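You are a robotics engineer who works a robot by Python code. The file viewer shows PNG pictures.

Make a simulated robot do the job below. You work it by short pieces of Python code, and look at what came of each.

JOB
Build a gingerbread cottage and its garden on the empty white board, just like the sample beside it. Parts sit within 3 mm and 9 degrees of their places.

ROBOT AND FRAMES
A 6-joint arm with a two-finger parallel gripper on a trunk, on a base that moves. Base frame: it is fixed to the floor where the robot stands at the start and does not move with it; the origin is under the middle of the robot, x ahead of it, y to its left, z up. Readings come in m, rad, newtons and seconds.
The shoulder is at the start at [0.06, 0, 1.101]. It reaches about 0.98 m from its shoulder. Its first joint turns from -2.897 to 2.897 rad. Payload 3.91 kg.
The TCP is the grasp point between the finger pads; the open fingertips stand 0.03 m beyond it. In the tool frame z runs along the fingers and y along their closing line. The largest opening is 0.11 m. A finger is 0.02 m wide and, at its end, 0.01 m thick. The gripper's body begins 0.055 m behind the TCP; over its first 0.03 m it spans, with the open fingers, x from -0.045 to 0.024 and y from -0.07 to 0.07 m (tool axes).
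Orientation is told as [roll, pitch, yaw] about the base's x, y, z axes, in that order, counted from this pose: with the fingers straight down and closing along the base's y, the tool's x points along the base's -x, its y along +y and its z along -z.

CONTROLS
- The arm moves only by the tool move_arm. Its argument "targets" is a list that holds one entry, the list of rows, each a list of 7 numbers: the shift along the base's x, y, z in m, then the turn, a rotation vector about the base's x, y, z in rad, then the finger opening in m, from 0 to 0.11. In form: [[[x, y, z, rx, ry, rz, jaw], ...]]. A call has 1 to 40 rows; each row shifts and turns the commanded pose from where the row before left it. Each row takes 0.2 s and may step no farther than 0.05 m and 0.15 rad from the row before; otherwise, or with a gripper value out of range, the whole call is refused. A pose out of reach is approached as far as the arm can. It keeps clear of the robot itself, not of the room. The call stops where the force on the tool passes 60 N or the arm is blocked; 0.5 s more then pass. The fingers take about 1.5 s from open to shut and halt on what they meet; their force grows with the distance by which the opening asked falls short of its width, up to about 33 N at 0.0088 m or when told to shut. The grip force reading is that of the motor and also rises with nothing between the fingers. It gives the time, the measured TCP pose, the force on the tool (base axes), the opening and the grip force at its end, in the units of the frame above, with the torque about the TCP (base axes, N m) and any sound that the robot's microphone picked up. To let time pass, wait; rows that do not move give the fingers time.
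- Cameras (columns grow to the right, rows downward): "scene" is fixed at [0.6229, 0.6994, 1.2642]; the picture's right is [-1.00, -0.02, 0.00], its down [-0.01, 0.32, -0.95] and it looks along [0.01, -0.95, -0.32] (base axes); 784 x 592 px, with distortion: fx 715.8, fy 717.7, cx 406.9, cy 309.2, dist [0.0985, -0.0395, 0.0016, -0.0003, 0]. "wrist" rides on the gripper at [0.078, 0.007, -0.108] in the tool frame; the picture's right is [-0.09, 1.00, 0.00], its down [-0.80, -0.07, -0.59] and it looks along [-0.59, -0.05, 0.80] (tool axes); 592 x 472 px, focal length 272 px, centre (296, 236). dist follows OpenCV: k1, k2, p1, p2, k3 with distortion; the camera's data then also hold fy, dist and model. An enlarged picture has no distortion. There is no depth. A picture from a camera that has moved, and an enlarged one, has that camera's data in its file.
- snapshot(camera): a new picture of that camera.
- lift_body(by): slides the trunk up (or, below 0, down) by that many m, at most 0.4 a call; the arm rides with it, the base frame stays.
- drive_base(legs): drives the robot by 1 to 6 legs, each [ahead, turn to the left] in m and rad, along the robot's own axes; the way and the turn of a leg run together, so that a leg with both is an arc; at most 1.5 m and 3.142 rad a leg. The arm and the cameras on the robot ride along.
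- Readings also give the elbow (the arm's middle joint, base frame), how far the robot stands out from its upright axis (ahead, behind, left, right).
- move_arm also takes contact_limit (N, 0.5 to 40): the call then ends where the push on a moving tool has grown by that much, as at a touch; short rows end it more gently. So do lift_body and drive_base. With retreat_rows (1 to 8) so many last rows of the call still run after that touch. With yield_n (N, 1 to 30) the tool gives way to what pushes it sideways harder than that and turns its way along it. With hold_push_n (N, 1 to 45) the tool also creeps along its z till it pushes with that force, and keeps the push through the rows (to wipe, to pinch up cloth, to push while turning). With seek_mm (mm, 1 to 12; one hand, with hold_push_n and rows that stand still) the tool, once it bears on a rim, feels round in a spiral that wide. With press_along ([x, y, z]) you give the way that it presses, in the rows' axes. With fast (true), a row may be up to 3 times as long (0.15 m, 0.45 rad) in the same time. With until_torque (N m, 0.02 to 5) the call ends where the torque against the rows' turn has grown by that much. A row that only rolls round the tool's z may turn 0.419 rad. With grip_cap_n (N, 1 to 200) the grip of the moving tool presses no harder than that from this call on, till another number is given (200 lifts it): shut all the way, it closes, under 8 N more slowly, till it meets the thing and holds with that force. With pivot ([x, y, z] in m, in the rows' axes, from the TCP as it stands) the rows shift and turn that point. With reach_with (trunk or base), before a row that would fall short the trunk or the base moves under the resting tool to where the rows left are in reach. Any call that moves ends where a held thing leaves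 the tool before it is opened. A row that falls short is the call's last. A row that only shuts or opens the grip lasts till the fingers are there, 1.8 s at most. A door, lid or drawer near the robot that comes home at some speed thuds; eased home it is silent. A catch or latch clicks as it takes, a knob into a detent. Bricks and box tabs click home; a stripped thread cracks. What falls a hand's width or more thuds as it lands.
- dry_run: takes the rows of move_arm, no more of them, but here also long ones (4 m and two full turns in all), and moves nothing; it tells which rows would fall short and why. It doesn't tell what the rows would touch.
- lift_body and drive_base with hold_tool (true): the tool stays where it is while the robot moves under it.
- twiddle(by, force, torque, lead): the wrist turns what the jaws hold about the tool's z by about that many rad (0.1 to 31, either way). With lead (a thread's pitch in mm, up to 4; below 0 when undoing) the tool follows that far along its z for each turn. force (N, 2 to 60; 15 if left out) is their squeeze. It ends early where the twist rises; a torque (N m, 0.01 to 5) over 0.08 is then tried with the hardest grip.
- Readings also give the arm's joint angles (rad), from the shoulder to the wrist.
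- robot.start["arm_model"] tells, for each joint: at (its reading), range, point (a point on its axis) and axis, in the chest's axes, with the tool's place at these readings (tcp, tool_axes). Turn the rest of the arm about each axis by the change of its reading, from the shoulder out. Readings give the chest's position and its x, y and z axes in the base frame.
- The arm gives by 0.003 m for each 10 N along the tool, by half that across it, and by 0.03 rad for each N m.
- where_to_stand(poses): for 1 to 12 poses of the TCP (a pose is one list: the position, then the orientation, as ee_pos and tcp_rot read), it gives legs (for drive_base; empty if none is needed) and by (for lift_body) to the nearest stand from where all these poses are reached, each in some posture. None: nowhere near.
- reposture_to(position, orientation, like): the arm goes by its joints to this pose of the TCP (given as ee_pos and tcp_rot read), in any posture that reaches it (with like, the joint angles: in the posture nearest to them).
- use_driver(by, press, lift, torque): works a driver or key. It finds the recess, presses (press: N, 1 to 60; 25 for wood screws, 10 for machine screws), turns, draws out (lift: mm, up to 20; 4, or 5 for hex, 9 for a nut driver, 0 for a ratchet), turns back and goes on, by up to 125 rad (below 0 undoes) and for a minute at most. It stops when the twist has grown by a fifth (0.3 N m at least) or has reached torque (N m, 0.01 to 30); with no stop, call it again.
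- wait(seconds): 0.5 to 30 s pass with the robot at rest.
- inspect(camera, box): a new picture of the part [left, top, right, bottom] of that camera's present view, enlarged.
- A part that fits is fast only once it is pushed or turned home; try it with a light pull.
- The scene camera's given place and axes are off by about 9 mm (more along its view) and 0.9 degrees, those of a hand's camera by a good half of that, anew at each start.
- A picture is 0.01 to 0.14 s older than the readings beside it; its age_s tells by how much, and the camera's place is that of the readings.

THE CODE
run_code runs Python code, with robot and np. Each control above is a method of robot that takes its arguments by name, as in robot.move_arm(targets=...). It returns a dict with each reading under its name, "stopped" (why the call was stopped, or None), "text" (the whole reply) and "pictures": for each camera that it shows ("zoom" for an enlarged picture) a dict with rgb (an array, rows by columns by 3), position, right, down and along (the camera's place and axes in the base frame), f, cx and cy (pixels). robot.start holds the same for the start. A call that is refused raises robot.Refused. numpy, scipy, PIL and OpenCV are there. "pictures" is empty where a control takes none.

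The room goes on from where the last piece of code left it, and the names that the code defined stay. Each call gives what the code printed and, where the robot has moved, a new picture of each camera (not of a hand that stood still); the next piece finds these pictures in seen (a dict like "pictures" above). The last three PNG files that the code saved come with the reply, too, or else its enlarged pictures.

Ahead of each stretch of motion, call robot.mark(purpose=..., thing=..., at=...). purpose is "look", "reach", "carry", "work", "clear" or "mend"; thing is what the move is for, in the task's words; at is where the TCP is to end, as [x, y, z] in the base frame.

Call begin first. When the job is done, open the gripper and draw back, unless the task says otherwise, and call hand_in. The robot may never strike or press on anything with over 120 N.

Request:
begin()

```text
The code runs in /workdir/runs/start0.
t: 0.0
ee_pos: [0.2668, -0.3868, 1.092]
tcp_rot: [0.0, 0.001, 0.001]
force: [-0.6, 0.0, 0.4]
wrist_torque: [0.0, -0.01, 0.01]
finger_gap: 0.11
gripper_force: 0.1
joint angles: [1.08, 0.202, 0.0, 1.997, 0.0, 0.942, -1.08]
elbow: [0.1158, -0.1059, 1.4852]
trunk travel left (down, up): [-0.526, 0.084]
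robot x, y, heading: [0.0001, 0.0006, 0.002]
stands out: [0.322, 0.26, 0.263, 0.457]
chest position: [-0.0005, -0.0009, 1.099]
chest axes: [[1.0, 0.0, 0.0], [0.0, 1.0, 0.0], [0.0, 0.0, 1.0]]
at 0 s; pictures: scene, wrist
```

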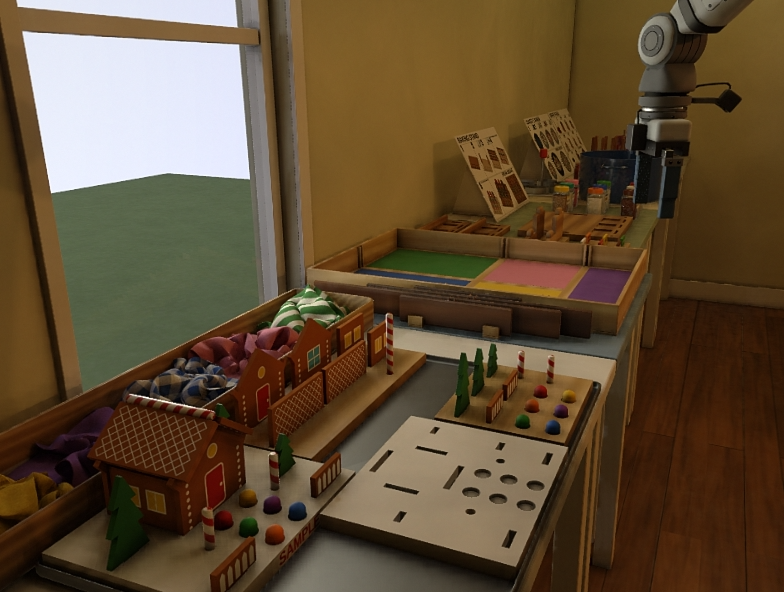

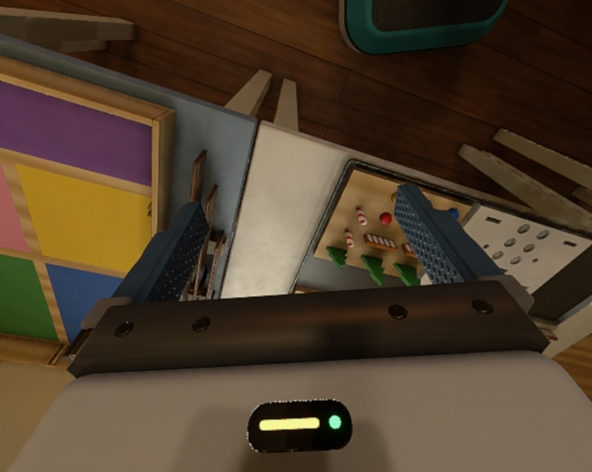

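```python
import numpy as np, cv2
from PIL import Image
print(robot.start.keys())
for k,v in robot.start.items():
    if k not in('pictures','text'): print(k,v)
for c,p in robot.start['pictures'].items():
    print(c,{k:v for k,v in p.items() if k!='rgb'})
r=robot.inspect(camera='scene',box=[30,360,370,592])
print(r['text'])
z=r['pictures']['zoom']; print({k:v for k,v in z.items() if k!='rgb'}, z['rgb'].shape)
r=robot.inspect(camera='scene',box=[210,290,440,470])
r=robot.inspect(camera='scene',box=[420,330,610,460])
```

```text
dict_keys(['stopped', 'text', 't', 'ee_pos', 'tcp_rot', 'force', 'wrist_torque', 'finger_gap', 'gripper_force', 'joint angles', 'elbow', 'trunk travel left (down, up)', 'robot x, y, heading', 'stands out', 'chest position', 'chest axes', 'pictures', 'arm_model'])
stopped None
t 0.0
ee_pos [0.2668, -0.3868, 1.092]
tcp_rot [0.0, 0.001, 0.001]
force [-0.6, 0.0, 0.4]
wrist_torque [0.0, -0.01, 0.01]
finger_gap 0.11
gripper_force 0.1
joint angles [1.08, 0.202, 0.0, 1.997, 0.0, 0.942, -1.08]
elbow [0.1158, -0.1059, 1.4852]
trunk travel left (down, up) [-0.526, 0.084]
robot x, y, heading [0.0001, 0.0006, 0.002]
stands out [0.322, 0.26, 0.263, 0.457]
chest position [-0.0005, -0.0009, 1.099]
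chest axes [[1.0, 0.0, 0.0], [0.0, 1.0, 0.0], [0.0, 0.0, 1.0]]
arm_model {'at': [1.07966, 0.20298, 0.0, 1.99666, 0.0, 0.94178, -1.07966], 'range': [[-2.86234, 2.86234], [-1.46608, 2.05949], [0.0, 0.0], [0.03491, 2.56563], [-2.86234, 2.86234], [-2.00713, 2.00713], [-3.00197, 3.00197]], 'point': [[0.06, 0.0, -0.1598], [0.06, 0.0, 0.0002], [0.0714, -0.0213, 0.1177], [0.1155, -0.1038, 0.3843], [0.1711, -0.2078, 0.3452], [0.2671, -0.3872, 0.1972], [0.2671, -0.3872, 0.1272]], 'axis': [[0.0, 0.0, -1.0], [0.8818, 0.4716, 0.0], [0.0, 0.0, 0.0], [0.8818, 0.4716, 0.0], [0.3814, -0.7131, -0.5882], [0.8818, 0.4716, 0.0], [0.0, -0.0001, -1.0]], 'slides': [False, False, False, False, False, False, False], 'tcp': [0.2671, -0.3872, -0.0078], 'tool_axes': [[-1.0, 0.0, 0.0], [0.0, 1.0, -0.0001], [0.0, -0.0001, -1.0]]}
scene {'position': array([0.6229, 0.6994, 1.2642]), 'right': array([-0.9999, -0.0157,  0.    ]), 'down': array([-0.0051,  0.3229, -0.9464]), 'along': array([ 0.0149, -0.9463, -0.3229]), 'f': 715.8, 'cx': 406.9, 'cy': 309.2, 'fy': 717.7, 'dist': array([ 0.0985, -0.0395,  0.0016, -0.0003,  0.    ]), 'model': 'radial', 'age_s': 0.1}
wrist {'position': array([ 0.1905, -0.3797,  1.2024]), 'right': array([ 0.0881,  0.9961, -0.0016]), 'down': array([ 0.801 , -0.0699,  0.5946]), 'along': array([ 0.5922, -0.0536, -0.804 ]), 'f': 272.1, 'cx': 296.0, 'cy': 236.0, 'age_s': 0.028}
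2.36 times; it has an f, cx and cy of its own
{'position': array([0.6229, 0.6994, 1.2642]), 'right': array([-0.9999, -0.0157,  0.    ]), 'down': array([-0.0051,  0.3229, -0.9464]), 'along': array([ 0.0149, -0.9463, -0.3229]), 'f': 1692.2, 'cx': 869.7, 'cy': -90.7, 'age_s': 0.1} (591, 784, 3)
at 0 s; pictures: 002_zoom.png, 003_zoom.png, 004_zoom.png
```

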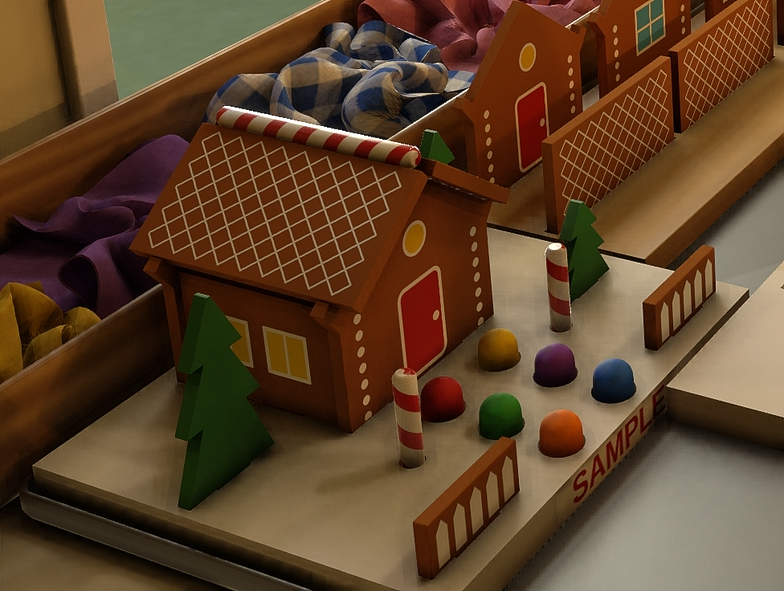

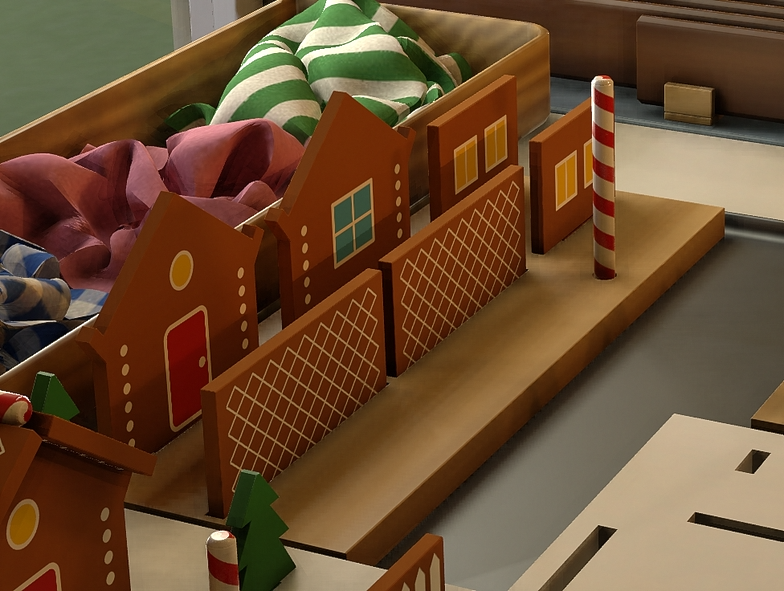

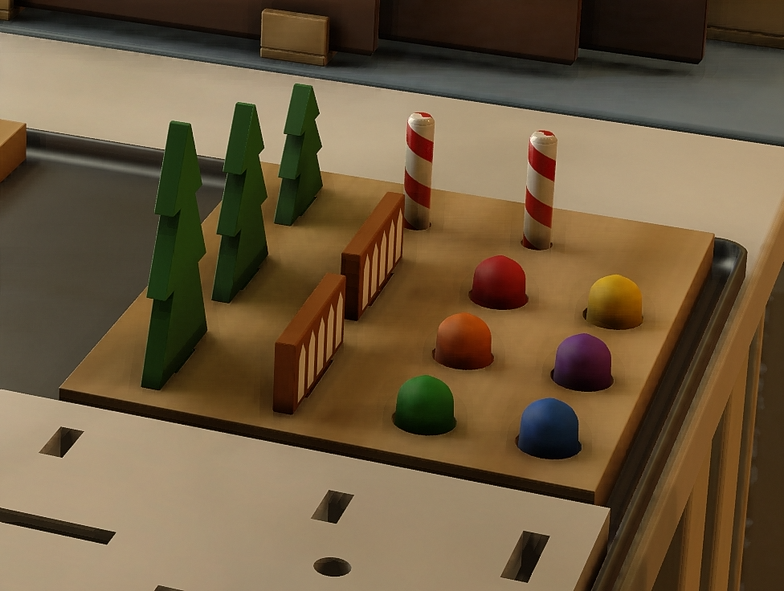

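```python
def zoom(cam,box,name=None):
    r=robot.inspect(camera=cam,box=box); z=r['pictures']['zoom']
    if name: Image.fromarray(z['rgb']).save(name)
    return z
Z={}
Z['board']=zoom('scene',[320,405,580,592])
Z['house']=zoom('scene',[75,385,260,540])
Z['garden']=zoom('scene',[180,420,360,592])
```

```text
at 0 s; pictures: 005_zoom.png, 006_zoom.png, 007_zoom.png
```

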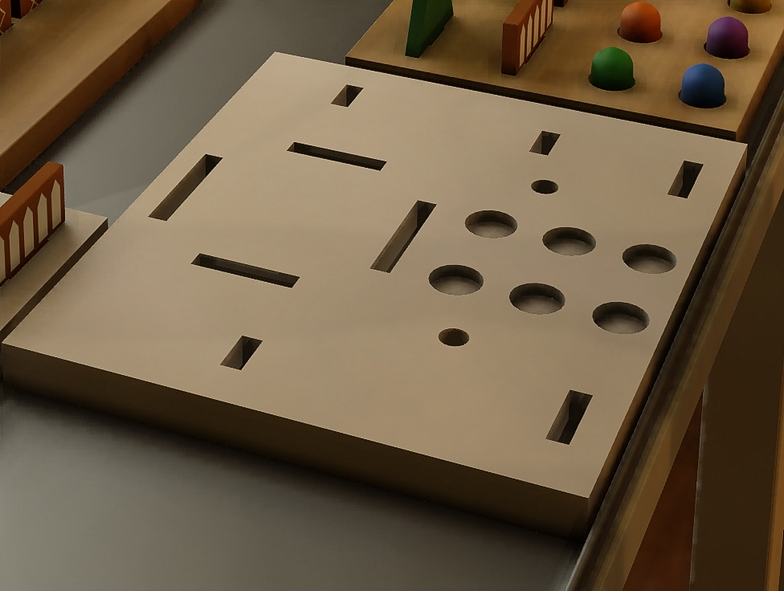

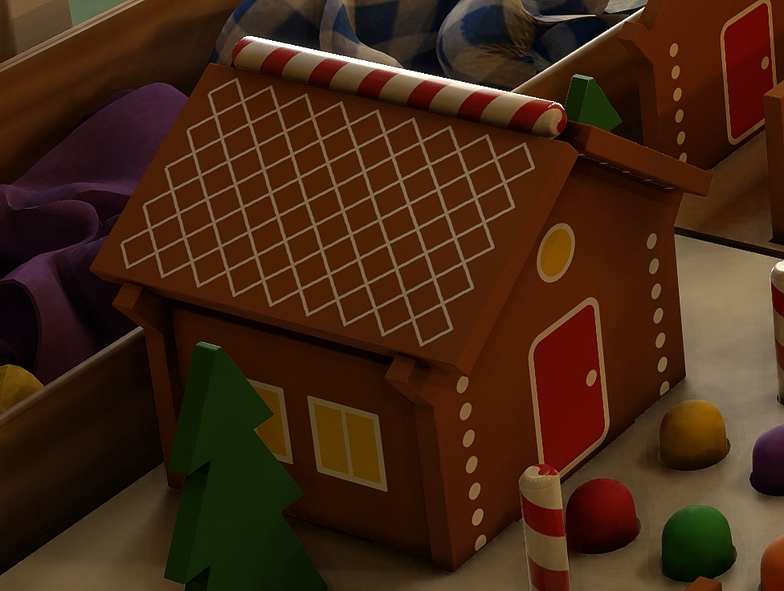

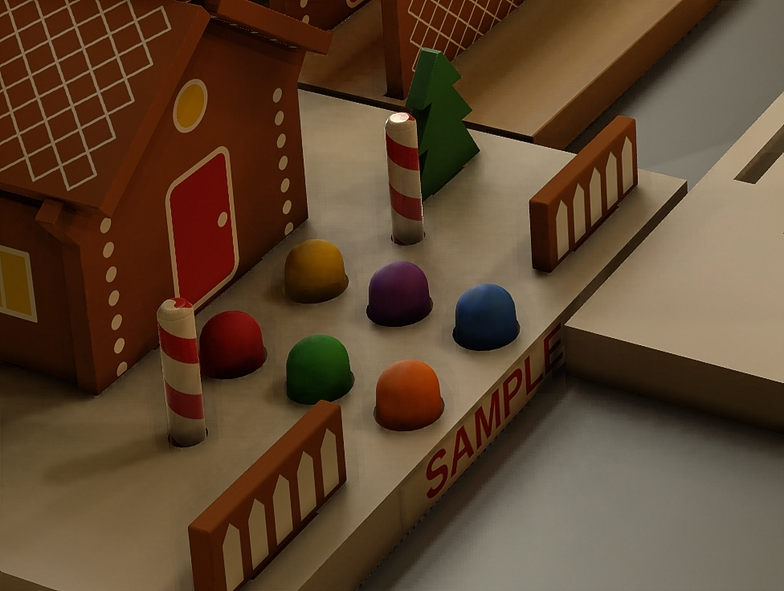

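```python
Z['ridge']=zoom('scene',[170,385,270,460])
Z['eave']=zoom('scene',[80,440,210,540])
Z['walls']=zoom('scene',[285,300,415,400])
```

```text
at 0 s; pictures: 008_zoom.png, 009_zoom.png, 010_zoom.png
```

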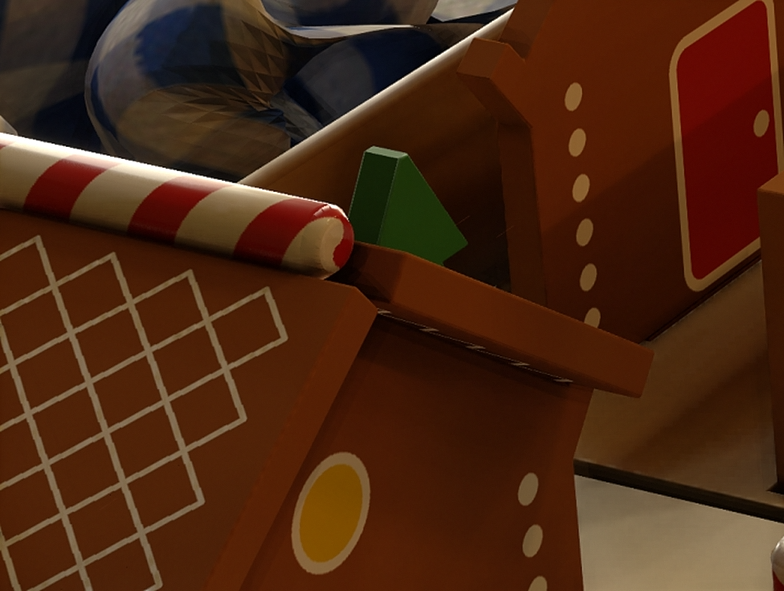

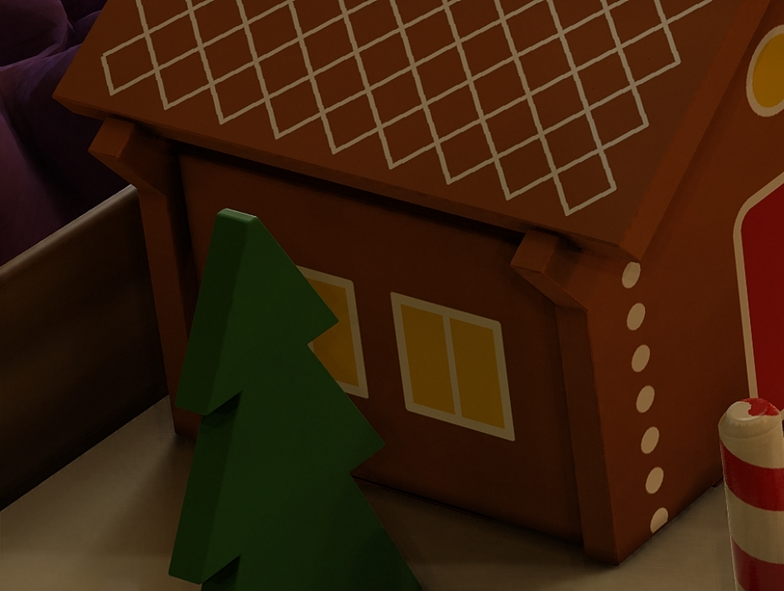

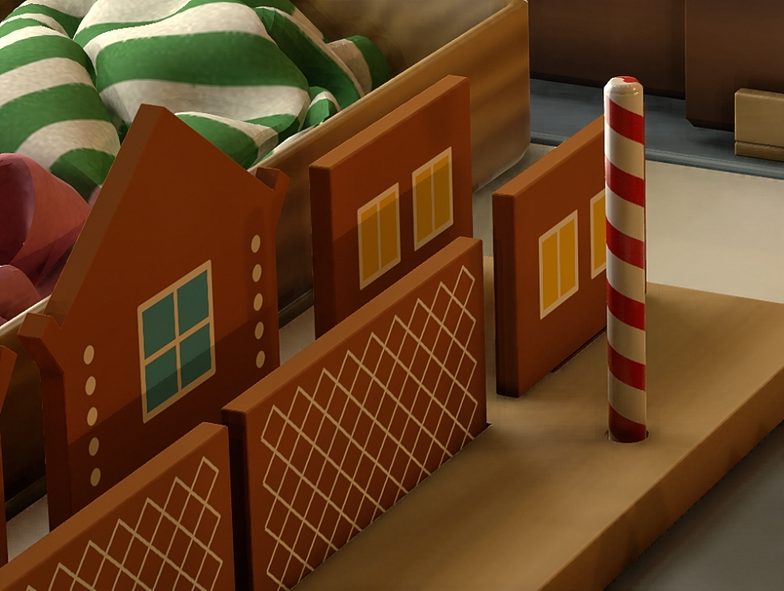

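```python
Z['w0a']=zoom('wrist',[300,150,470,290])
Z['w0b']=zoom('wrist',[440,190,592,320])
Z['w0c']=zoom('wrist',[300,0,592,230])
for k in ['w0a','w0b']: print({a:b for a,b in Z[k].items() if a!='rgb'},Z[k]['rgb'].shape)
```

```text
{'position': array([ 0.1905, -0.3797,  1.2024]), 'right': array([ 0.0881,  0.9961, -0.0016]), 'down': array([ 0.801 , -0.0699,  0.5946]), 'along': array([ 0.5922, -0.0536, -0.804 ]), 'f': 917.3, 'cx': -4.1, 'cy': 289.9, 'age_s': 0.028} (472, 592, 3)
{'position': array([ 0.1905, -0.3797,  1.2024]), 'right': array([ 0.0881,  0.9961, -0.0016]), 'down': array([ 0.801 , -0.0699,  0.5946]), 'along': array([ 0.5922, -0.0536, -0.804 ]), 'f': 987.9, 'cx': -482.7, 'cy': 167.0, 'age_s': 0.028} (472, 592, 3)
at 0 s; pictures: 011_zoom.png, 012_zoom.png, 013_zoom.png
```

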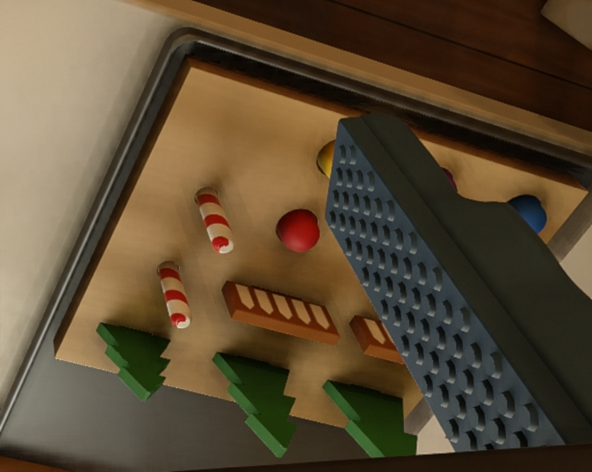

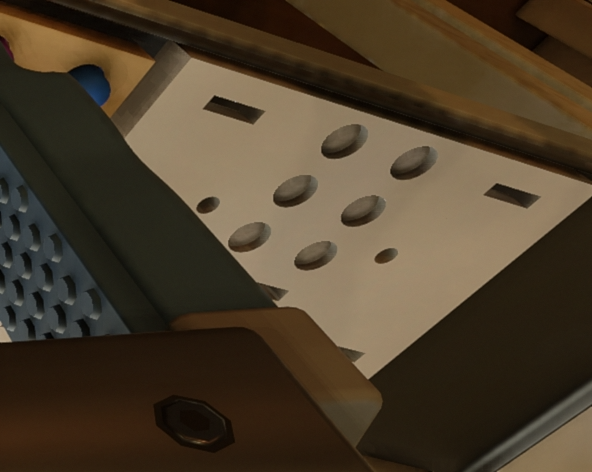

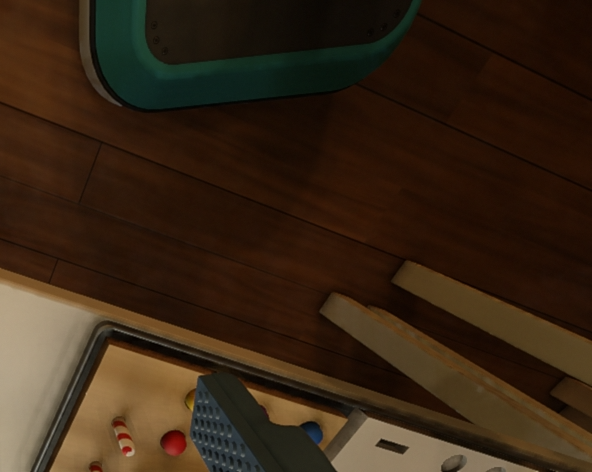

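```python
np.set_printoptions(precision=4,suppress=True,linewidth=160)
def ray(z,u,v):
    d=z['along']+z['right']*(u-z['cx'])/z['f']+z['down']*(v-z['cy'])/z['f']
    return np.array(z['position']),d/np.linalg.norm(d)
def tri(obs):
    A=np.zeros((3,3));b=np.zeros(3);rs=[]
    for z,u,v in obs:
        o,d=ray(z,u,v);M=np.eye(3)-np.outer(d,d);A+=M;b+=M@o;rs.append((o,M))
    p=np.linalg.solve(A,b)
    return p,[round(float(np.linalg.norm(M@(p-o))),4) for o,M in rs]
def onz(z,u,v,h):
    o,d=ray(z,u,v);return o+d*(h-o[2])/d[2]
def proj(z,p):
    q=np.array(p)-z['position'];w=q@z['along']
    return np.stack([z['cx']+z['f']*(q@z['right'])/w,z['cy']+z['f']*(q@z['down'])/w],-1)
pairs={'gR0':((649,258),(344,141)),'gL0':((620,318),(413,162)),'gR1':((569,241),(295,190)),'gL1':((537,298),(363,210)),'gR2':((491,224),(249,236)),'gL2':((456,279),(315,255)),
'pR':((544,187),(208,205)),'pL':((454,337),(386,255)),'cR':((747,144),(190,57)),'fR':((686,179),(234,109)),'fL':((569,417),(512,195))}
for k,(a,b) in pairs.items(): print(k,*tri([(Z['board'],*a),(Z['w0b'],*b)]))
Z['rack2']=zoom('scene',[420,330,610,460])
for k,(a,b) in {'c0':((714,233),(191,67)),'c1':((595,492),(587,189)),'red':((499,272),(298,230)),'post1':((542,133),(222,246)),'post2':((420,116),(180,321))}.items(): print(k,*tri([(Z['rack2'],*a),(Z['w0a'],*b)]))
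```

```text
gR0 [ 0.4916 -0.0107  0.815 ] [0.0028, 0.0028]
gL0 [0.5078 0.028  0.8147] [0.0027, 0.0027]
gR1 [ 0.5202 -0.0227  0.8148] [0.0029, 0.0029]
gL1 [0.5363 0.0159 0.815 ] [0.0029, 0.0029]
gR2 [ 0.5488 -0.0349  0.8147] [0.0031, 0.0031]
gL2 [0.565  0.0035 0.8149] [0.0031, 0.0031]
pR [ 0.5257 -0.0625  0.8149] [0.0033, 0.0033]
pL [0.5682 0.0402 0.815 ] [0.0031, 0.0031]
cR [ 0.4381 -0.0976  0.8144] [0.0029, 0.0029]
fR [ 0.4682 -0.0688  0.8148] [0.003, 0.003]
fL [0.5329 0.0857 0.8149] [0.0028, 0.0028]
c0 [ 0.3591 -0.3064  0.8109] [0.0031, 0.0031]
c1 [ 0.4393 -0.1118  0.8118] [0.0026, 0.0026]
red [ 0.4462 -0.2526  0.8196] [0.0023, 0.0023]
post1 [ 0.4267 -0.2973  0.8547] [0.0036, 0.0036]
post2 [ 0.4683 -0.3148  0.8544] [0.004, 0.004]
at 0 s; pictures: 014_zoom.png
```

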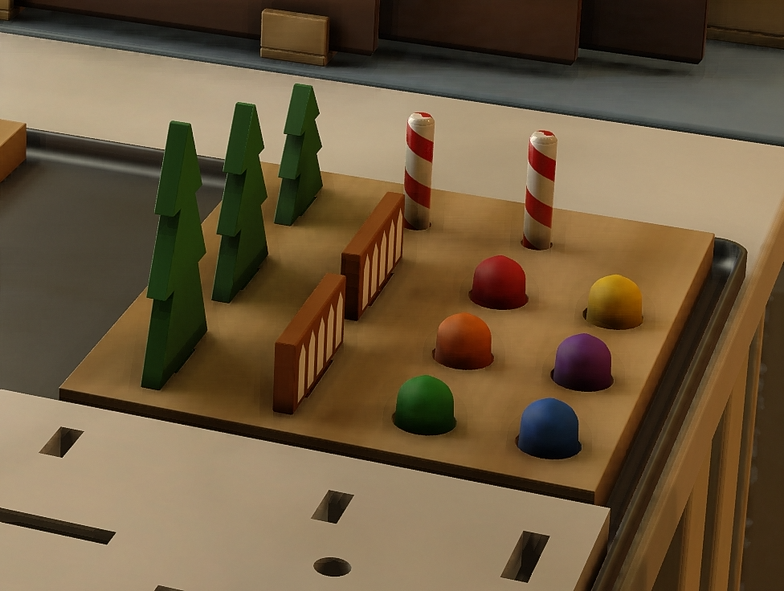

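```python
th=np.radians(-22.7)
U=np.array([np.cos(th),np.sin(th),0]);V=np.array([-np.sin(th),np.cos(th),0])
def T(p): return np.array([p@U,p@V,p[2]])
H=0.815
zb=Z['board']
for k,uv in {'c_nr':(747,144),'c_nl':(589,498),'c_fl':(2,344),'c_fr':(276,52),
 'front':[(416,201),(436,204),(390,272),(370,268)],'back':[(206,154),(222,157),(167,220),(149,216)],
 'sideR':[(294,143),(387,160),(381,169),(287,151)],'sideL':[(200,254),(299,277),(292,287),(191,264)],
 'treeRb':[(347,85),(364,88),(348,107),(331,104)],'treeRf':[(541,130),(560,134),(549,155),(530,151)],'treeL':[(242,336),(263,341),(242,370),(220,365)],
 'fenceR':[(683,161),(703,164),(689,198),(668,194)],'fenceL':[(570,390),(593,395),(570,444),(546,439)]}.items():
    if isinstance(uv,list):
        P=np.array([T(onz(zb,*a,H)) for a in uv]);print(k,P.mean(0),np.ptp(P,axis=0))
    else: print(k,T(onz(zb,*uv,H)))
for k,(a,b) in pairs.items(): print(k,T(onz(zb,*a,H)))
sc=robot.start['pictures']['scene']
def proj_scene(P):
    q=P-sc['position'];w=q@sc['along'];x=(q@sc['right'])/w;y=(q@sc['down'])/w
    k1,k2,p1,p2,k3=sc['dist'];r2=x*x+y*y;s=1+k1*r2+k2*r2*r2
    return np.stack([sc['cx']+sc['f']*(x*s+2*p1*x*y+p2*(r2+2*x*x)),sc['cy']+sc['fy']*(y*s+p1*(r2+2*y*y)+2*p2*x*y)],-1)
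us=np.arange(1.05,0.38,-0.001);vs=np.arange(0.65,-0.25,-0.001)
G=us[:,None,None]*U+vs[None,:,None]*V+np.array([0,0,H])
m=proj_scene(G).astype(np.float32)
im=cv2.remap(sc['rgb'],m[...,0],m[...,1],cv2.INTER_CUBIC)
Image.fromarray(im).save('top.png')
```

```text
c_nr [0.4386 0.0817 0.815 ]
c_nl [0.4384 0.3233 0.815 ]
c_fl [0.6491 0.3257 0.815 ]
c_fr [0.6484 0.0841 0.815 ]
front [0.5442 0.2033 0.815 ] [0.0081 0.0523 0.    ]
back [0.6356 0.2038 0.815 ] [0.0077 0.0521 0.    ]
sideR [0.5897 0.158  0.815 ] [0.0403 0.0096 0.    ]
sideL [0.5899 0.2494 0.815 ] [0.0404 0.0081 0.    ]
treeRb [0.6042 0.1092 0.815 ] [0.0078 0.0189 0.    ]
treeRf [0.5151 0.1137 0.815 ] [0.0089 0.0185 0.    ]
treeL [0.5699 0.2968 0.815 ] [0.0081 0.0188 0.    ]
fenceR [0.4553 0.1192 0.815 ] [0.0088 0.0285 0.    ]
fenceL [0.4553 0.2857 0.815 ] [0.008  0.0291 0.    ]
gR0 [0.4547 0.1813 0.815 ]
gL0 [0.4546 0.2236 0.815 ]
gR1 [0.4854 0.1819 0.815 ]
gL1 [0.4855 0.2234 0.815 ]
gR2 [0.5162 0.1823 0.815 ]
gL2 [0.5164 0.2235 0.815 ]
pR [0.5054 0.1478 0.815 ]
pL [0.5053 0.2583 0.815 ]
cR [0.4386 0.0817 0.815 ]
fR [0.4552 0.1192 0.815 ]
fL [0.4555 0.286  0.815 ]
at 0 s; pictures: top.png
```

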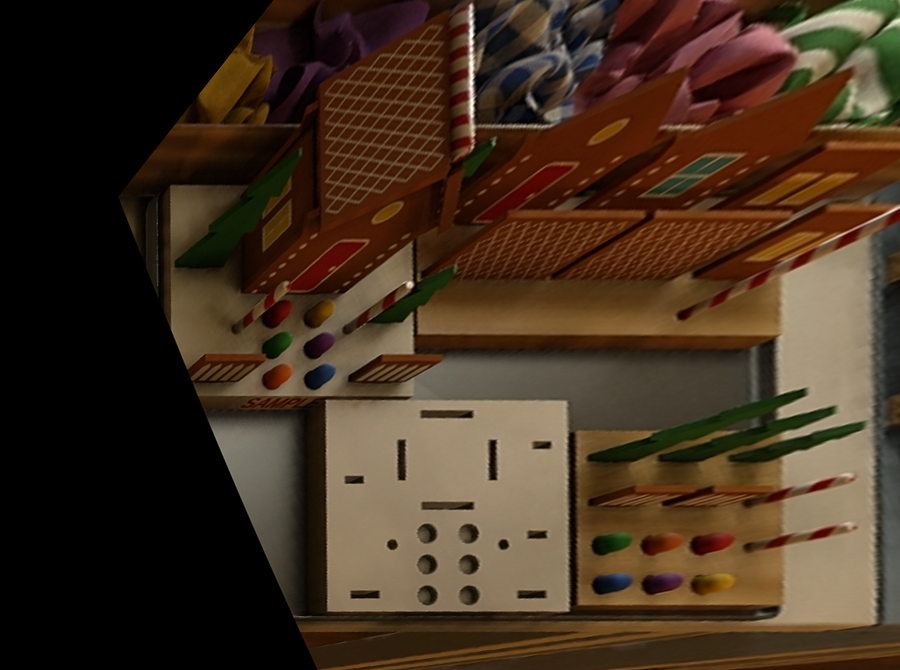

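```python
import os,glob
def mosaic(cam,box,F,tile,overlap=12):
    """undistorted composite with focal length F"""
    l,t,r,b=box; zs=[]
    nx=max(1,int(np.ceil((r-l-overlap)/(tile[0]-overlap))));ny=max(1,int(np.ceil((b-t-overlap)/(tile[1]-overlap))))
    for y in np.linspace(t,b-tile[1],ny):
        for x in np.linspace(l,r-tile[0],nx):
            zs.append(robot.inspect(camera=cam,box=[int(x),int(y),int(x)+tile[0],int(y)+tile[1]])['pictures']['zoom'])
    x0=min(-z['cx']/z['f'] for z in zs);x1=max((z['rgb'].shape[1]-z['cx'])/z['f'] for z in zs)
    y0=min(-z['cy']/z['f'] for z in zs);y1=max((z['rgb'].shape[0]-z['cy'])/z['f'] for z in zs)
    W=int((x1-x0)*F);Hh=int((y1-y0)*F);cx=-x0*F;cy=-y0*F
    acc=np.zeros((Hh,W,3),np.float32);wt=np.zeros((Hh,W),np.float32)
    for z in zs:
        s=F/z['f'];M=np.array([[s,0,cx-s*z['cx']],[0,s,cy-s*z['cy']]])
        h,w=z['rgb'].shape[:2]
        wy=np.minimum(np.arange(h),np.arange(h)[::-1]);wx=np.minimum(np.arange(w),np.arange(w)[::-1])
        ww=np.clip(np.minimum(wy[:,None],wx[None,:])-1,0,40).astype(np.float32)
        a=cv2.warpAffine(z['rgb'].astype(np.float32),M,(W,Hh),flags=cv2.INTER_LINEAR);w2=cv2.warpAffine(ww,M,(W,Hh))
        acc+=a*w2[...,None];wt+=w2
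    o={k:v for k,v in zs[0].items() if k!='rgb'};o.update(f=F,cx=cx,cy=cy,rgb=np.clip(acc/np.maximum(wt,1e-6)[...,None],0,255).astype(np.uint8))
    return o
S0=mosaic('scene',[30,290,620,592],4000,(130,98))
print(S0['rgb'].shape,S0['cx'],S0['cy'])
g=zoom('scene',[590,60,770,230])
Image.fromarray(np.clip((g['rgb']/255.)**0.6*255,0,255).astype(np.uint8)).save('grip.png')
Image.fromarray(S0['rgb']).resize((S0['rgb'].shape[1]//3,S0['rgb'].shape[0]//3)).save('mos.png')
print(robot.wait.__doc__ if hasattr(robot.wait,'__doc__') else '')
```

```text
(1665, 3251, 3) 2067.8167214311793 107.94797018932555
None
at 0 s; pictures: grip.png, mos.png
```

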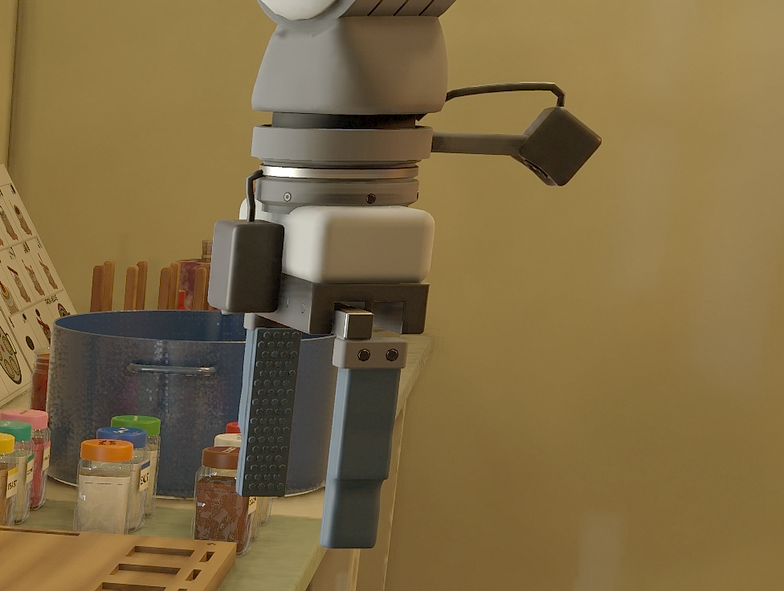

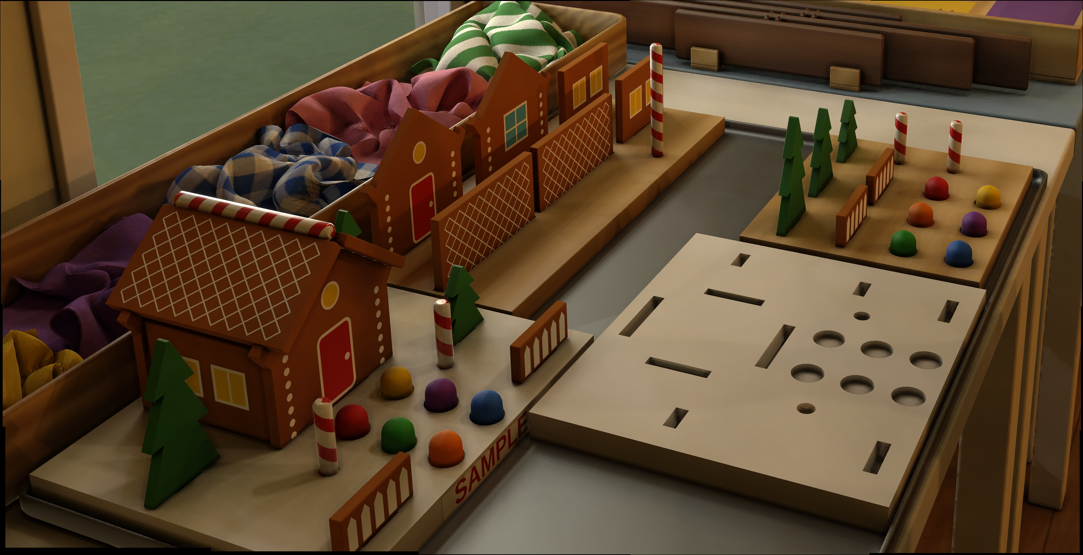

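```python
def crop(z,box,name,s=1,gam=0.6,marks=None,lines=None):
    l,t,r,b=[int(a) for a in box];l=max(l,0);t=max(t,0)
    a=z['rgb'][t:b,l:r]
    a=np.clip((a/255.)**gam*255,0,255).astype(np.uint8)
    if s!=1:a=cv2.resize(a,None,fx=s,fy=s,interpolation=cv2.INTER_CUBIC)
    a=np.ascontiguousarray(a)
    f=lambda q:(int(round(((q[0]-l+.5)*s-.5)*16)),int(round(((q[1]-t+.5)*s-.5)*16)))
    if lines is not None:
        for p,q in lines: cv2.line(a,f(p),f(q),(0,255,255),1,cv2.LINE_AA,4)
    if marks is not None:
        for q in marks: cv2.circle(a,f(q),40,(0,255,0),1,cv2.LINE_AA,4)
    Image.fromarray(a).save(name)
    o={k:v for k,v in z.items() if k!='rgb'};o.update(f=z['f']*s,cx=(z['cx']-l+.5)*s-.5,cy=(z['cy']-t+.5)*s-.5,rgb=a)
    return o
cA=crop(S0,[300,550,1300,1550],'a.png')
cB=crop(S0,[1050,100,2200,1000],'b.png')
cC=crop(S0,[2180,260,3140,900],'c.png')
```

```text
at 0 s; pictures: a.png, b.png, c.png
```

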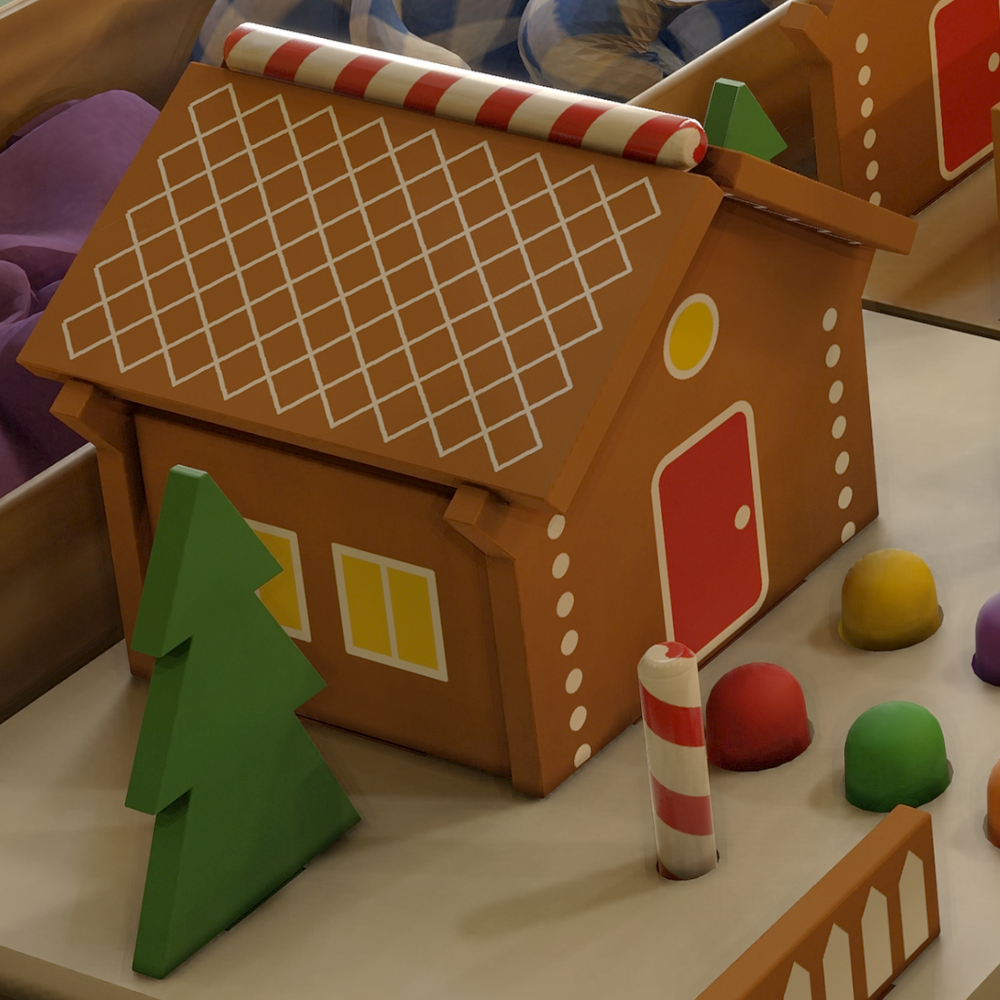

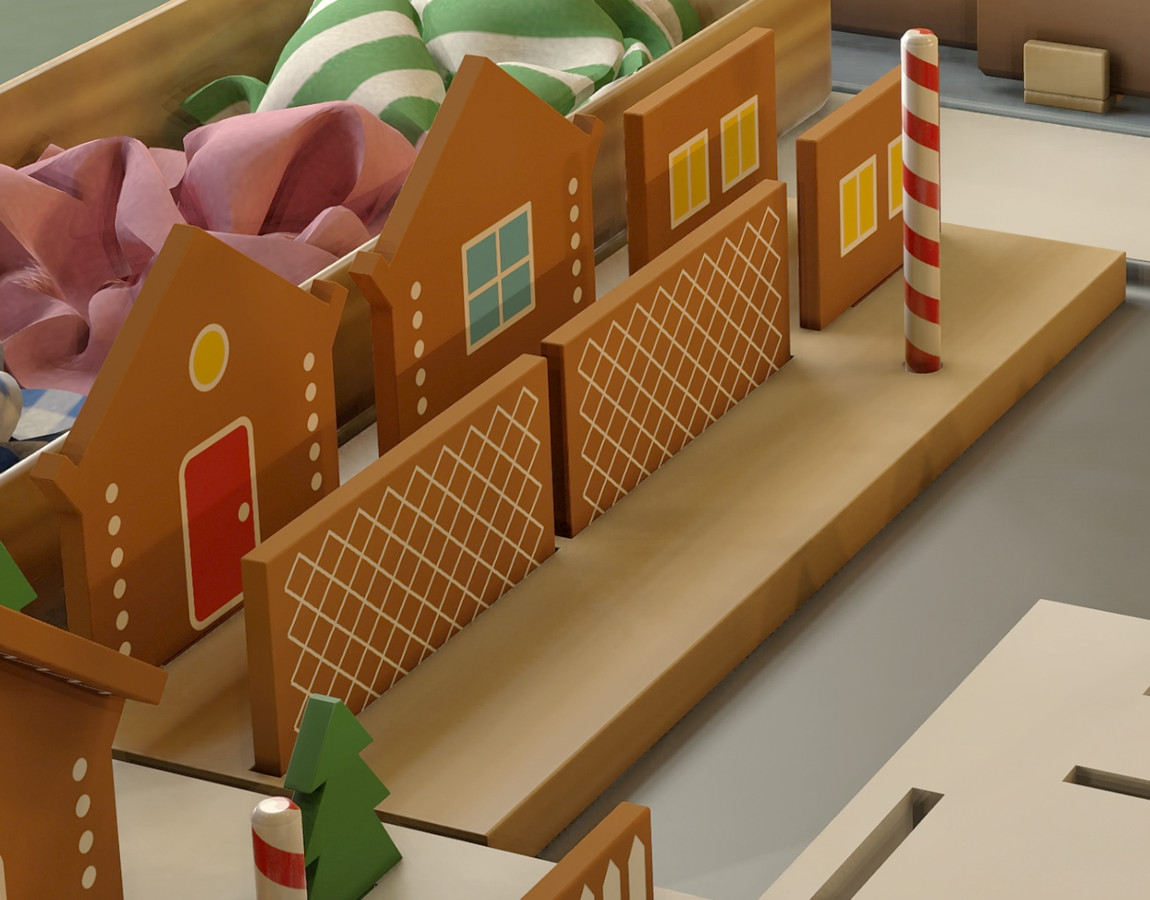

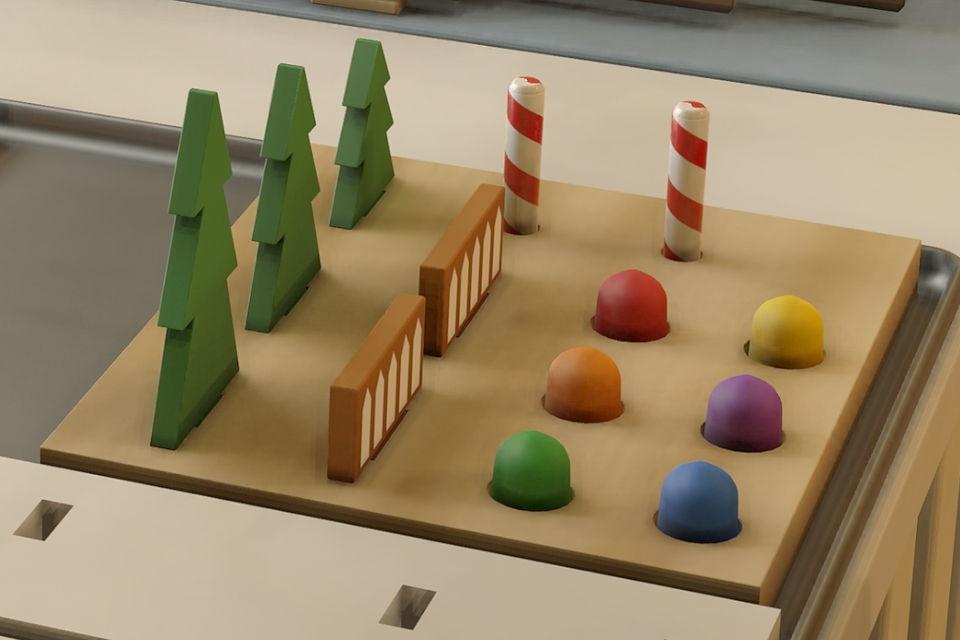

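```python
def onu(z,a,b,u0):
    o,d=ray(z,a,b);return T(o+d*(u0-o@U)/(d@U))
def onv(z,a,b,v0):
    o,d=ray(z,a,b);return T(o+d*(v0-o@V)/(d@V))
print('sample front gable base',T(onz(cA,543,798,H)),T(onz(cA,879,516,H)),'thick',T(onz(cA,512,789,H)),'back',T(onz(cA,132,674,H)))
uf=T(onz(cA,543,798,H))[0]
for n,p in {'eaveL':(514,559),'hookL tip':(470,526),'hookL top':(490,492),'eaveR':(864,296)}.items(): print(n,onu(cA,*p,uf))
vc=(T(onz(cA,543,798,H))[1]+T(onz(cA,879,516,H))[1])/2
print('vc',vc,'ridge pt',onv(cA,724,195,vc))
ur=onv(cA,724,195,vc)[0]
for n,p in {'L top outer':(711,178),'L bot outer':(548,499),'L bot inner':(563,516),'R top outer':(745,155),'R bot outer':(918,223),'R bot inner':(909,254)}.items(): print(n,onu(cA,*p,ur))
a=onu(cA,711,178,ur);b=onu(cA,548,499,ur)
print('far end',onv(cA,193,62,a[1]),onv(cA,16,359,b[1]))
print('stick',onv(cA,690,146,vc),onv(cA,240,47,vc))
print('treeL',T(onz(cA,163,979,H)),T(onz(cA,361,820,H)),T(onz(cA,133,969,H)))
ut=T(onz(cA,163,979,H))[0];print(' top',onu(cA,205,475,ut))
print('treeRb top',onu(cA,742,86,ut+0.0343))
Hr=0.8115
print('--- garden rack')
for n,(p,q,t) in {'big':((174,450),(240,371),(214,94)),'med':((267,333),(321,269),(301,69)),'small':((351,229),(395,176),(379,43)),'fence1':((353,483),(423,383),(355,392)),'fence2':((441,356),(503,268),(442,270))}.items():
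    a=T(onz(cC,*p,Hr));b=T(onz(cC,*q,Hr));print(n,a,b,onu(cC,*t,(a[0]+b[0])/2))
for n,(p,t) in {'post far':((521,226),(527,80)),'post near':((682,253),(690,104)),'red':((630,321),(632,269)),'orange':((583,401),(585,346)),'green':((531,488),(533,430)),'yellow':((785,348),(787,295)),'purple':((743,430),(745,374)),'blue':((698,520),(700,461))}.items():
    a=T(onz(cC,*p,Hr));print(n,a,onv(cC,*t,a[1]))
print('--- wall rack')
print('corners',T(onz(cB,1127,252,Hr)),T(onz(cB,487,836,Hr)))
a=T(onz(cB,281,776,Hr));b=T(onz(cB,555,551,Hr));print('roof1',a,b,onu(cB,266,563,a[0]),onu(cB,547,358,a[0]))
a=T(onz(cB,571,537,Hr));b=T(onz(cB,791,358,Hr));print('roof2',a,b,onu(cB,561,346,a[0]),onu(cB,786,183,a[0]))
a=T(onz(cB,820,331,Hr));print('side1',a,onu(cB,816,141,a[0]))
a=T(onz(cB,922,366,Hr));print('stick',a,onv(cB,920,33,a[1]))
a=T(onz(cB,200,641,Hr));print('front',a,onu(cB,198,228,a[0]),onu(cB,80,514,a[0]),onu(cB,334,333,a[0]),onu(cB,76,467,a[0]),onu(cB,329,303,a[0]),onu(cB,61,454,a[0]),onu(cB,50,478,a[0]))
print('back',onu(cB,486,57,a[0]),'side2',onu(cB,643,115,a[0]),onu(cB,773,30,a[0]))
```

```text
sample front gable base [0.7562 0.4097 0.815 ] [0.7556 0.3074 0.815 ] thick [0.7632 0.4098 0.815 ] back [0.8539 0.4104 0.815 ]
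eaveL [0.7562 0.41   0.8655]
hookL tip [0.7562 0.4196 0.8778]
hookL top [0.7562 0.4139 0.8814]
eaveR [0.7562 0.3056 0.8646]
vc 0.35855269503231146 ridge pt [0.7448 0.3586 0.9154]
L top outer [0.7448 0.3617 0.9204]
L bot outer [0.7448 0.4122 0.8819]
L bot inner [0.7448 0.4091 0.8766]
R top outer [0.7448 0.3517 0.9203]
R bot outer [0.7448 0.3014 0.8815]
R bot inner [0.7448 0.3051 0.8764]
far end [0.8685 0.3617 0.9196] [0.8692 0.4122 0.8808]
stick [0.7515 0.3586 0.924 ] [0.859  0.3586 0.9233]
treeL [0.7822 0.4757 0.815 ] [0.7821 0.428  0.815 ] [0.7889 0.4757 0.815 ]
 top [0.7822 0.4515 0.8997]
treeRb top [0.8165 0.2635 0.8802]
--- garden rack
big [0.5907 0.0574 0.8115] [0.5899 0.0101 0.8115] [0.5903 0.0358 0.8969]
med [ 0.5906 -0.0136  0.8115] [ 0.5898 -0.0567  0.8115] [ 0.5902 -0.0335  0.8777]
small [ 0.5902 -0.0848  0.8115] [ 0.5897 -0.1246  0.8115] [ 0.59   -0.1036  0.8595]
fence1 [0.5457 0.0562 0.8115] [ 0.5455 -0.0019  0.8115] [0.5456 0.0581 0.8365]
fence2 [ 0.5456 -0.0186  0.8115] [ 0.5453 -0.0768  0.8115] [ 0.5455 -0.0149  0.8372]
post far [ 0.5481 -0.1054  0.8115] [ 0.5487 -0.1054  0.8546]
post near [ 0.5036 -0.1055  0.8115] [ 0.5042 -0.1055  0.8549]
red [ 0.5063 -0.0582  0.8115] [ 0.5067 -0.0582  0.8263]
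orange [ 0.5061 -0.0082  0.8115] [ 0.5064 -0.0082  0.8266]
green [0.506  0.0417 0.8115] [0.5063 0.0417 0.8268]
yellow [ 0.4661 -0.0584  0.8115] [ 0.4666 -0.0584  0.8263]
purple [ 0.4661 -0.0085  0.8115] [ 0.4667 -0.0085  0.8266]
blue [0.4659 0.0414 0.8115] [0.4665 0.0414 0.8268]
--- wall rack
corners [ 0.7163 -0.1373  0.8115] [0.7181 0.2287 0.8115]
roof1 [0.7738 0.2247 0.8115] [0.7735 0.1026 0.8115] [0.7738 0.225  0.8646] [0.7738 0.102  0.8639]
roof2 [0.7737 0.0941 0.8115] [ 0.7729 -0.0278  0.8115] [0.7737 0.0953 0.8644] [ 0.7737 -0.0285  0.8635]
side1 [ 0.7738 -0.048   0.8115] [ 0.7738 -0.0476  0.8692]
stick [ 0.7371 -0.0375  0.8115] [ 0.7369 -0.0375  0.9094]
front [0.8275 0.1783 0.8115] [0.8275 0.1674 0.9139] [0.8275 0.2193 0.8635] [0.8275 0.1143 0.8662] [0.8275 0.2194 0.8752] [0.8275 0.1157 0.8748] [0.8275 0.2242 0.8805] [0.8275 0.2288 0.8766]
back [0.8275 0.0369 0.9139] side2 [ 0.8275 -0.0456  0.8696] [ 0.8275 -0.1268  0.8693]
at 0 s; pictures: none, as the robot has not moved
```

```python
from scipy.spatial.transform import Rotation as Rot, Slerp
from scipy.optimize import least_squares
am=robot.start['arm_model']
JI=[0,1,3,4,5,6]
def fk(q):
    R=np.eye(3);t=np.zeros(3)
    for j,qq in zip(JI,q):
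        Rj=Rot.from_rotvec(np.array(am['axis'][j])*(qq-am['at'][j])).as_matrix();p=np.array(am['point'][j])
        t=t+R@(p-Rj@p);R=R@Rj
    return R@np.array(am['tcp'])+t,R@np.array(am['tool_axes']).T
R0=np.diag([-1.,1,-1])
RT=np.stack([U,V,[0,0,1]],1)
def B(p): return RT@np.array(p,float)
def ori(yaw=0,tu=0,tv=0):
    # tool axes in base; yaw (deg) from table-aligned pose, then tilt about table u, v
    return RT@Rot.from_euler('y',tv,degrees=True).as_matrix()@Rot.from_euler('x',tu,degrees=True).as_matrix()@Rot.from_euler('z',yaw,degrees=True).as_matrix()@R0
lo=np.array([am['range'][j][0] for j in JI]);hi=np.array([am['range'][j][1] for j in JI])
def ik(p,R,base,zc,q0=None):
    Rb=Rot.from_euler('z',base[2]).as_matrix();pc=Rb.T@(p-np.array([base[0],base[1],zc]));Rc=Rb.T@R
    if q0 is None:q0=np.array([0,0.4,1.9,0,0.8,0.])
    def f(q):
        a,b=fk(q);return np.r_[a-pc,0.3*Rot.from_matrix(b@Rc.T).as_rotvec()]
    s=least_squares(f,np.clip(q0,lo+1e-3,hi-1e-3),bounds=(lo,hi));return s.x,np.linalg.norm(s.fun)
poses={'gum':((0.466,-0.008,0.845),ori()),'gumP':((0.455,0.18,0.848),ori()),'fenceP':((0.455,0.286,0.86),ori(90)),'fenceP2':((0.455,0.119,0.86),ori(90)),
'gable':((0.8275,0.167,0.92),ori(90)),'gableUp':((0.8275,0.167,1.02),ori(90)),'side2':((0.8275,-0.087,0.885),ori(90)),'side2Up':((0.8275,-0.087,0.98),ori(90)),
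'roofL':((0.59,0.19,0.935),ori(0,52)),'roofR':((0.59,0.22,0.945),ori(0,-41)),
'stick':((0.72,-0.0375,0.885),ori(0,0,-45)),'stickP':((0.60,0.203,0.945),ori(0,0,45)),
'stickB':((0.71,-0.0375,0.875),ori(0,0,-70)),'stickPB':((0.60,0.203,0.95),ori(0,0,20))}
for base,zc in [((0.098,-0.02,th),0.98),((0.098,-0.02,th),1.099)]:
    print(base,zc)
    for k,(p,R) in poses.items():
        q,e=ik(B(p),R,base,zc);print('  ',k,q.round(2),round(e,4))
def eul(R): return Rot.from_matrix(R@R0.T).as_euler('xyz')
print(robot.where_to_stand(poses=[[float(a) for a in np.r_[B(p),eul(R)]] for p,R in list(poses.values())[:12]])['text'])
```

```text
(0.098, -0.02, np.float64(-0.3961897402027128)) 0.98
   gum [ 0.09  0.19  2.5   0.    0.45 -0.09] 0.0
   gumP [-0.5   0.23  2.42  0.    0.49  0.5 ] 0.0
   fenceP [-0.73  0.31  2.23  0.    0.6  -0.84] 0.0
   fenceP2 [-0.32  0.16  2.48  0.    0.51 -1.25] 0.0
   gable [-0.22  0.85  1.07  0.    1.22 -1.35] 0.0
   gableUp [-0.22  0.8   0.89  0.    1.45 -1.35] 0.0
   side2 [ 0.16  0.86  1.15  0.    1.13 -1.73] 0.0
   side2Up [ 0.16  0.78  1.03  0.    1.33 -1.73] 0.0
   roofL [-0.02  0.38  2.13  1.15  1.04 -0.82] 0.0
   roofR [-0.66  0.54  1.72 -0.55  1.4   0.9 ] 0.0
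   stick [ 0.14  0.43  2.18 -0.38 -0.26  0.27] 0.0
   stickP [-0.3   0.7   1.46  0.22  1.74  0.26] 0.0
   stickB [ 0.16  0.56  2.36 -0.18 -1.    0.04] 0.0
   stickPB [-0.34  0.47  1.69  0.12  1.31  0.29] 0.0
(0.098, -0.02, np.float64(-0.3961897402027128)) 1.099
   gum [ 0.09  0.57  2.51  0.    0.07 -0.09] 0.0
   gumP [-0.5   0.57  2.43  0.    0.14  0.5 ] 0.0
   fenceP [-0.73  0.6   2.25  0.    0.29 -0.84] 0.0
   fenceP2 [-0.32  0.52  2.5   0.    0.12 -1.25] 0.0
   gable [-0.22  0.98  1.16  0.    1.01 -1.35] 0.0
   gableUp [-0.22  0.86  1.09  0.    1.18 -1.35] 0.0
   side2 [ 0.16  1.01  1.2   0.    0.93 -1.73] 0.0
   side2Up [ 0.16  0.88  1.17  0.    1.09 -1.73] 0.0
   roofL [-0.02  0.64  2.15  1.33  0.95 -1.14] 0.0
   roofR [-0.66  0.73  1.77 -0.59  1.2   1.04] 0.0
   stick [ 0.14  0.71  2.17 -0.19 -0.53  0.07] 0.0
   stickP [-0.3   0.87  1.5   0.21  1.53  0.21] 0.0
   stickB [ 0.16  0.91  2.27 -0.16 -1.25 -0.01] 0.0
   stickPB [-0.34  0.65  1.77  0.13  1.06  0.26] 0.0
legs: [[0.0, 0.464], [0.1677, 0.0], [0.0, -0.464]]
by: 0.0
at 0 s; pictures: scene, wrist
```

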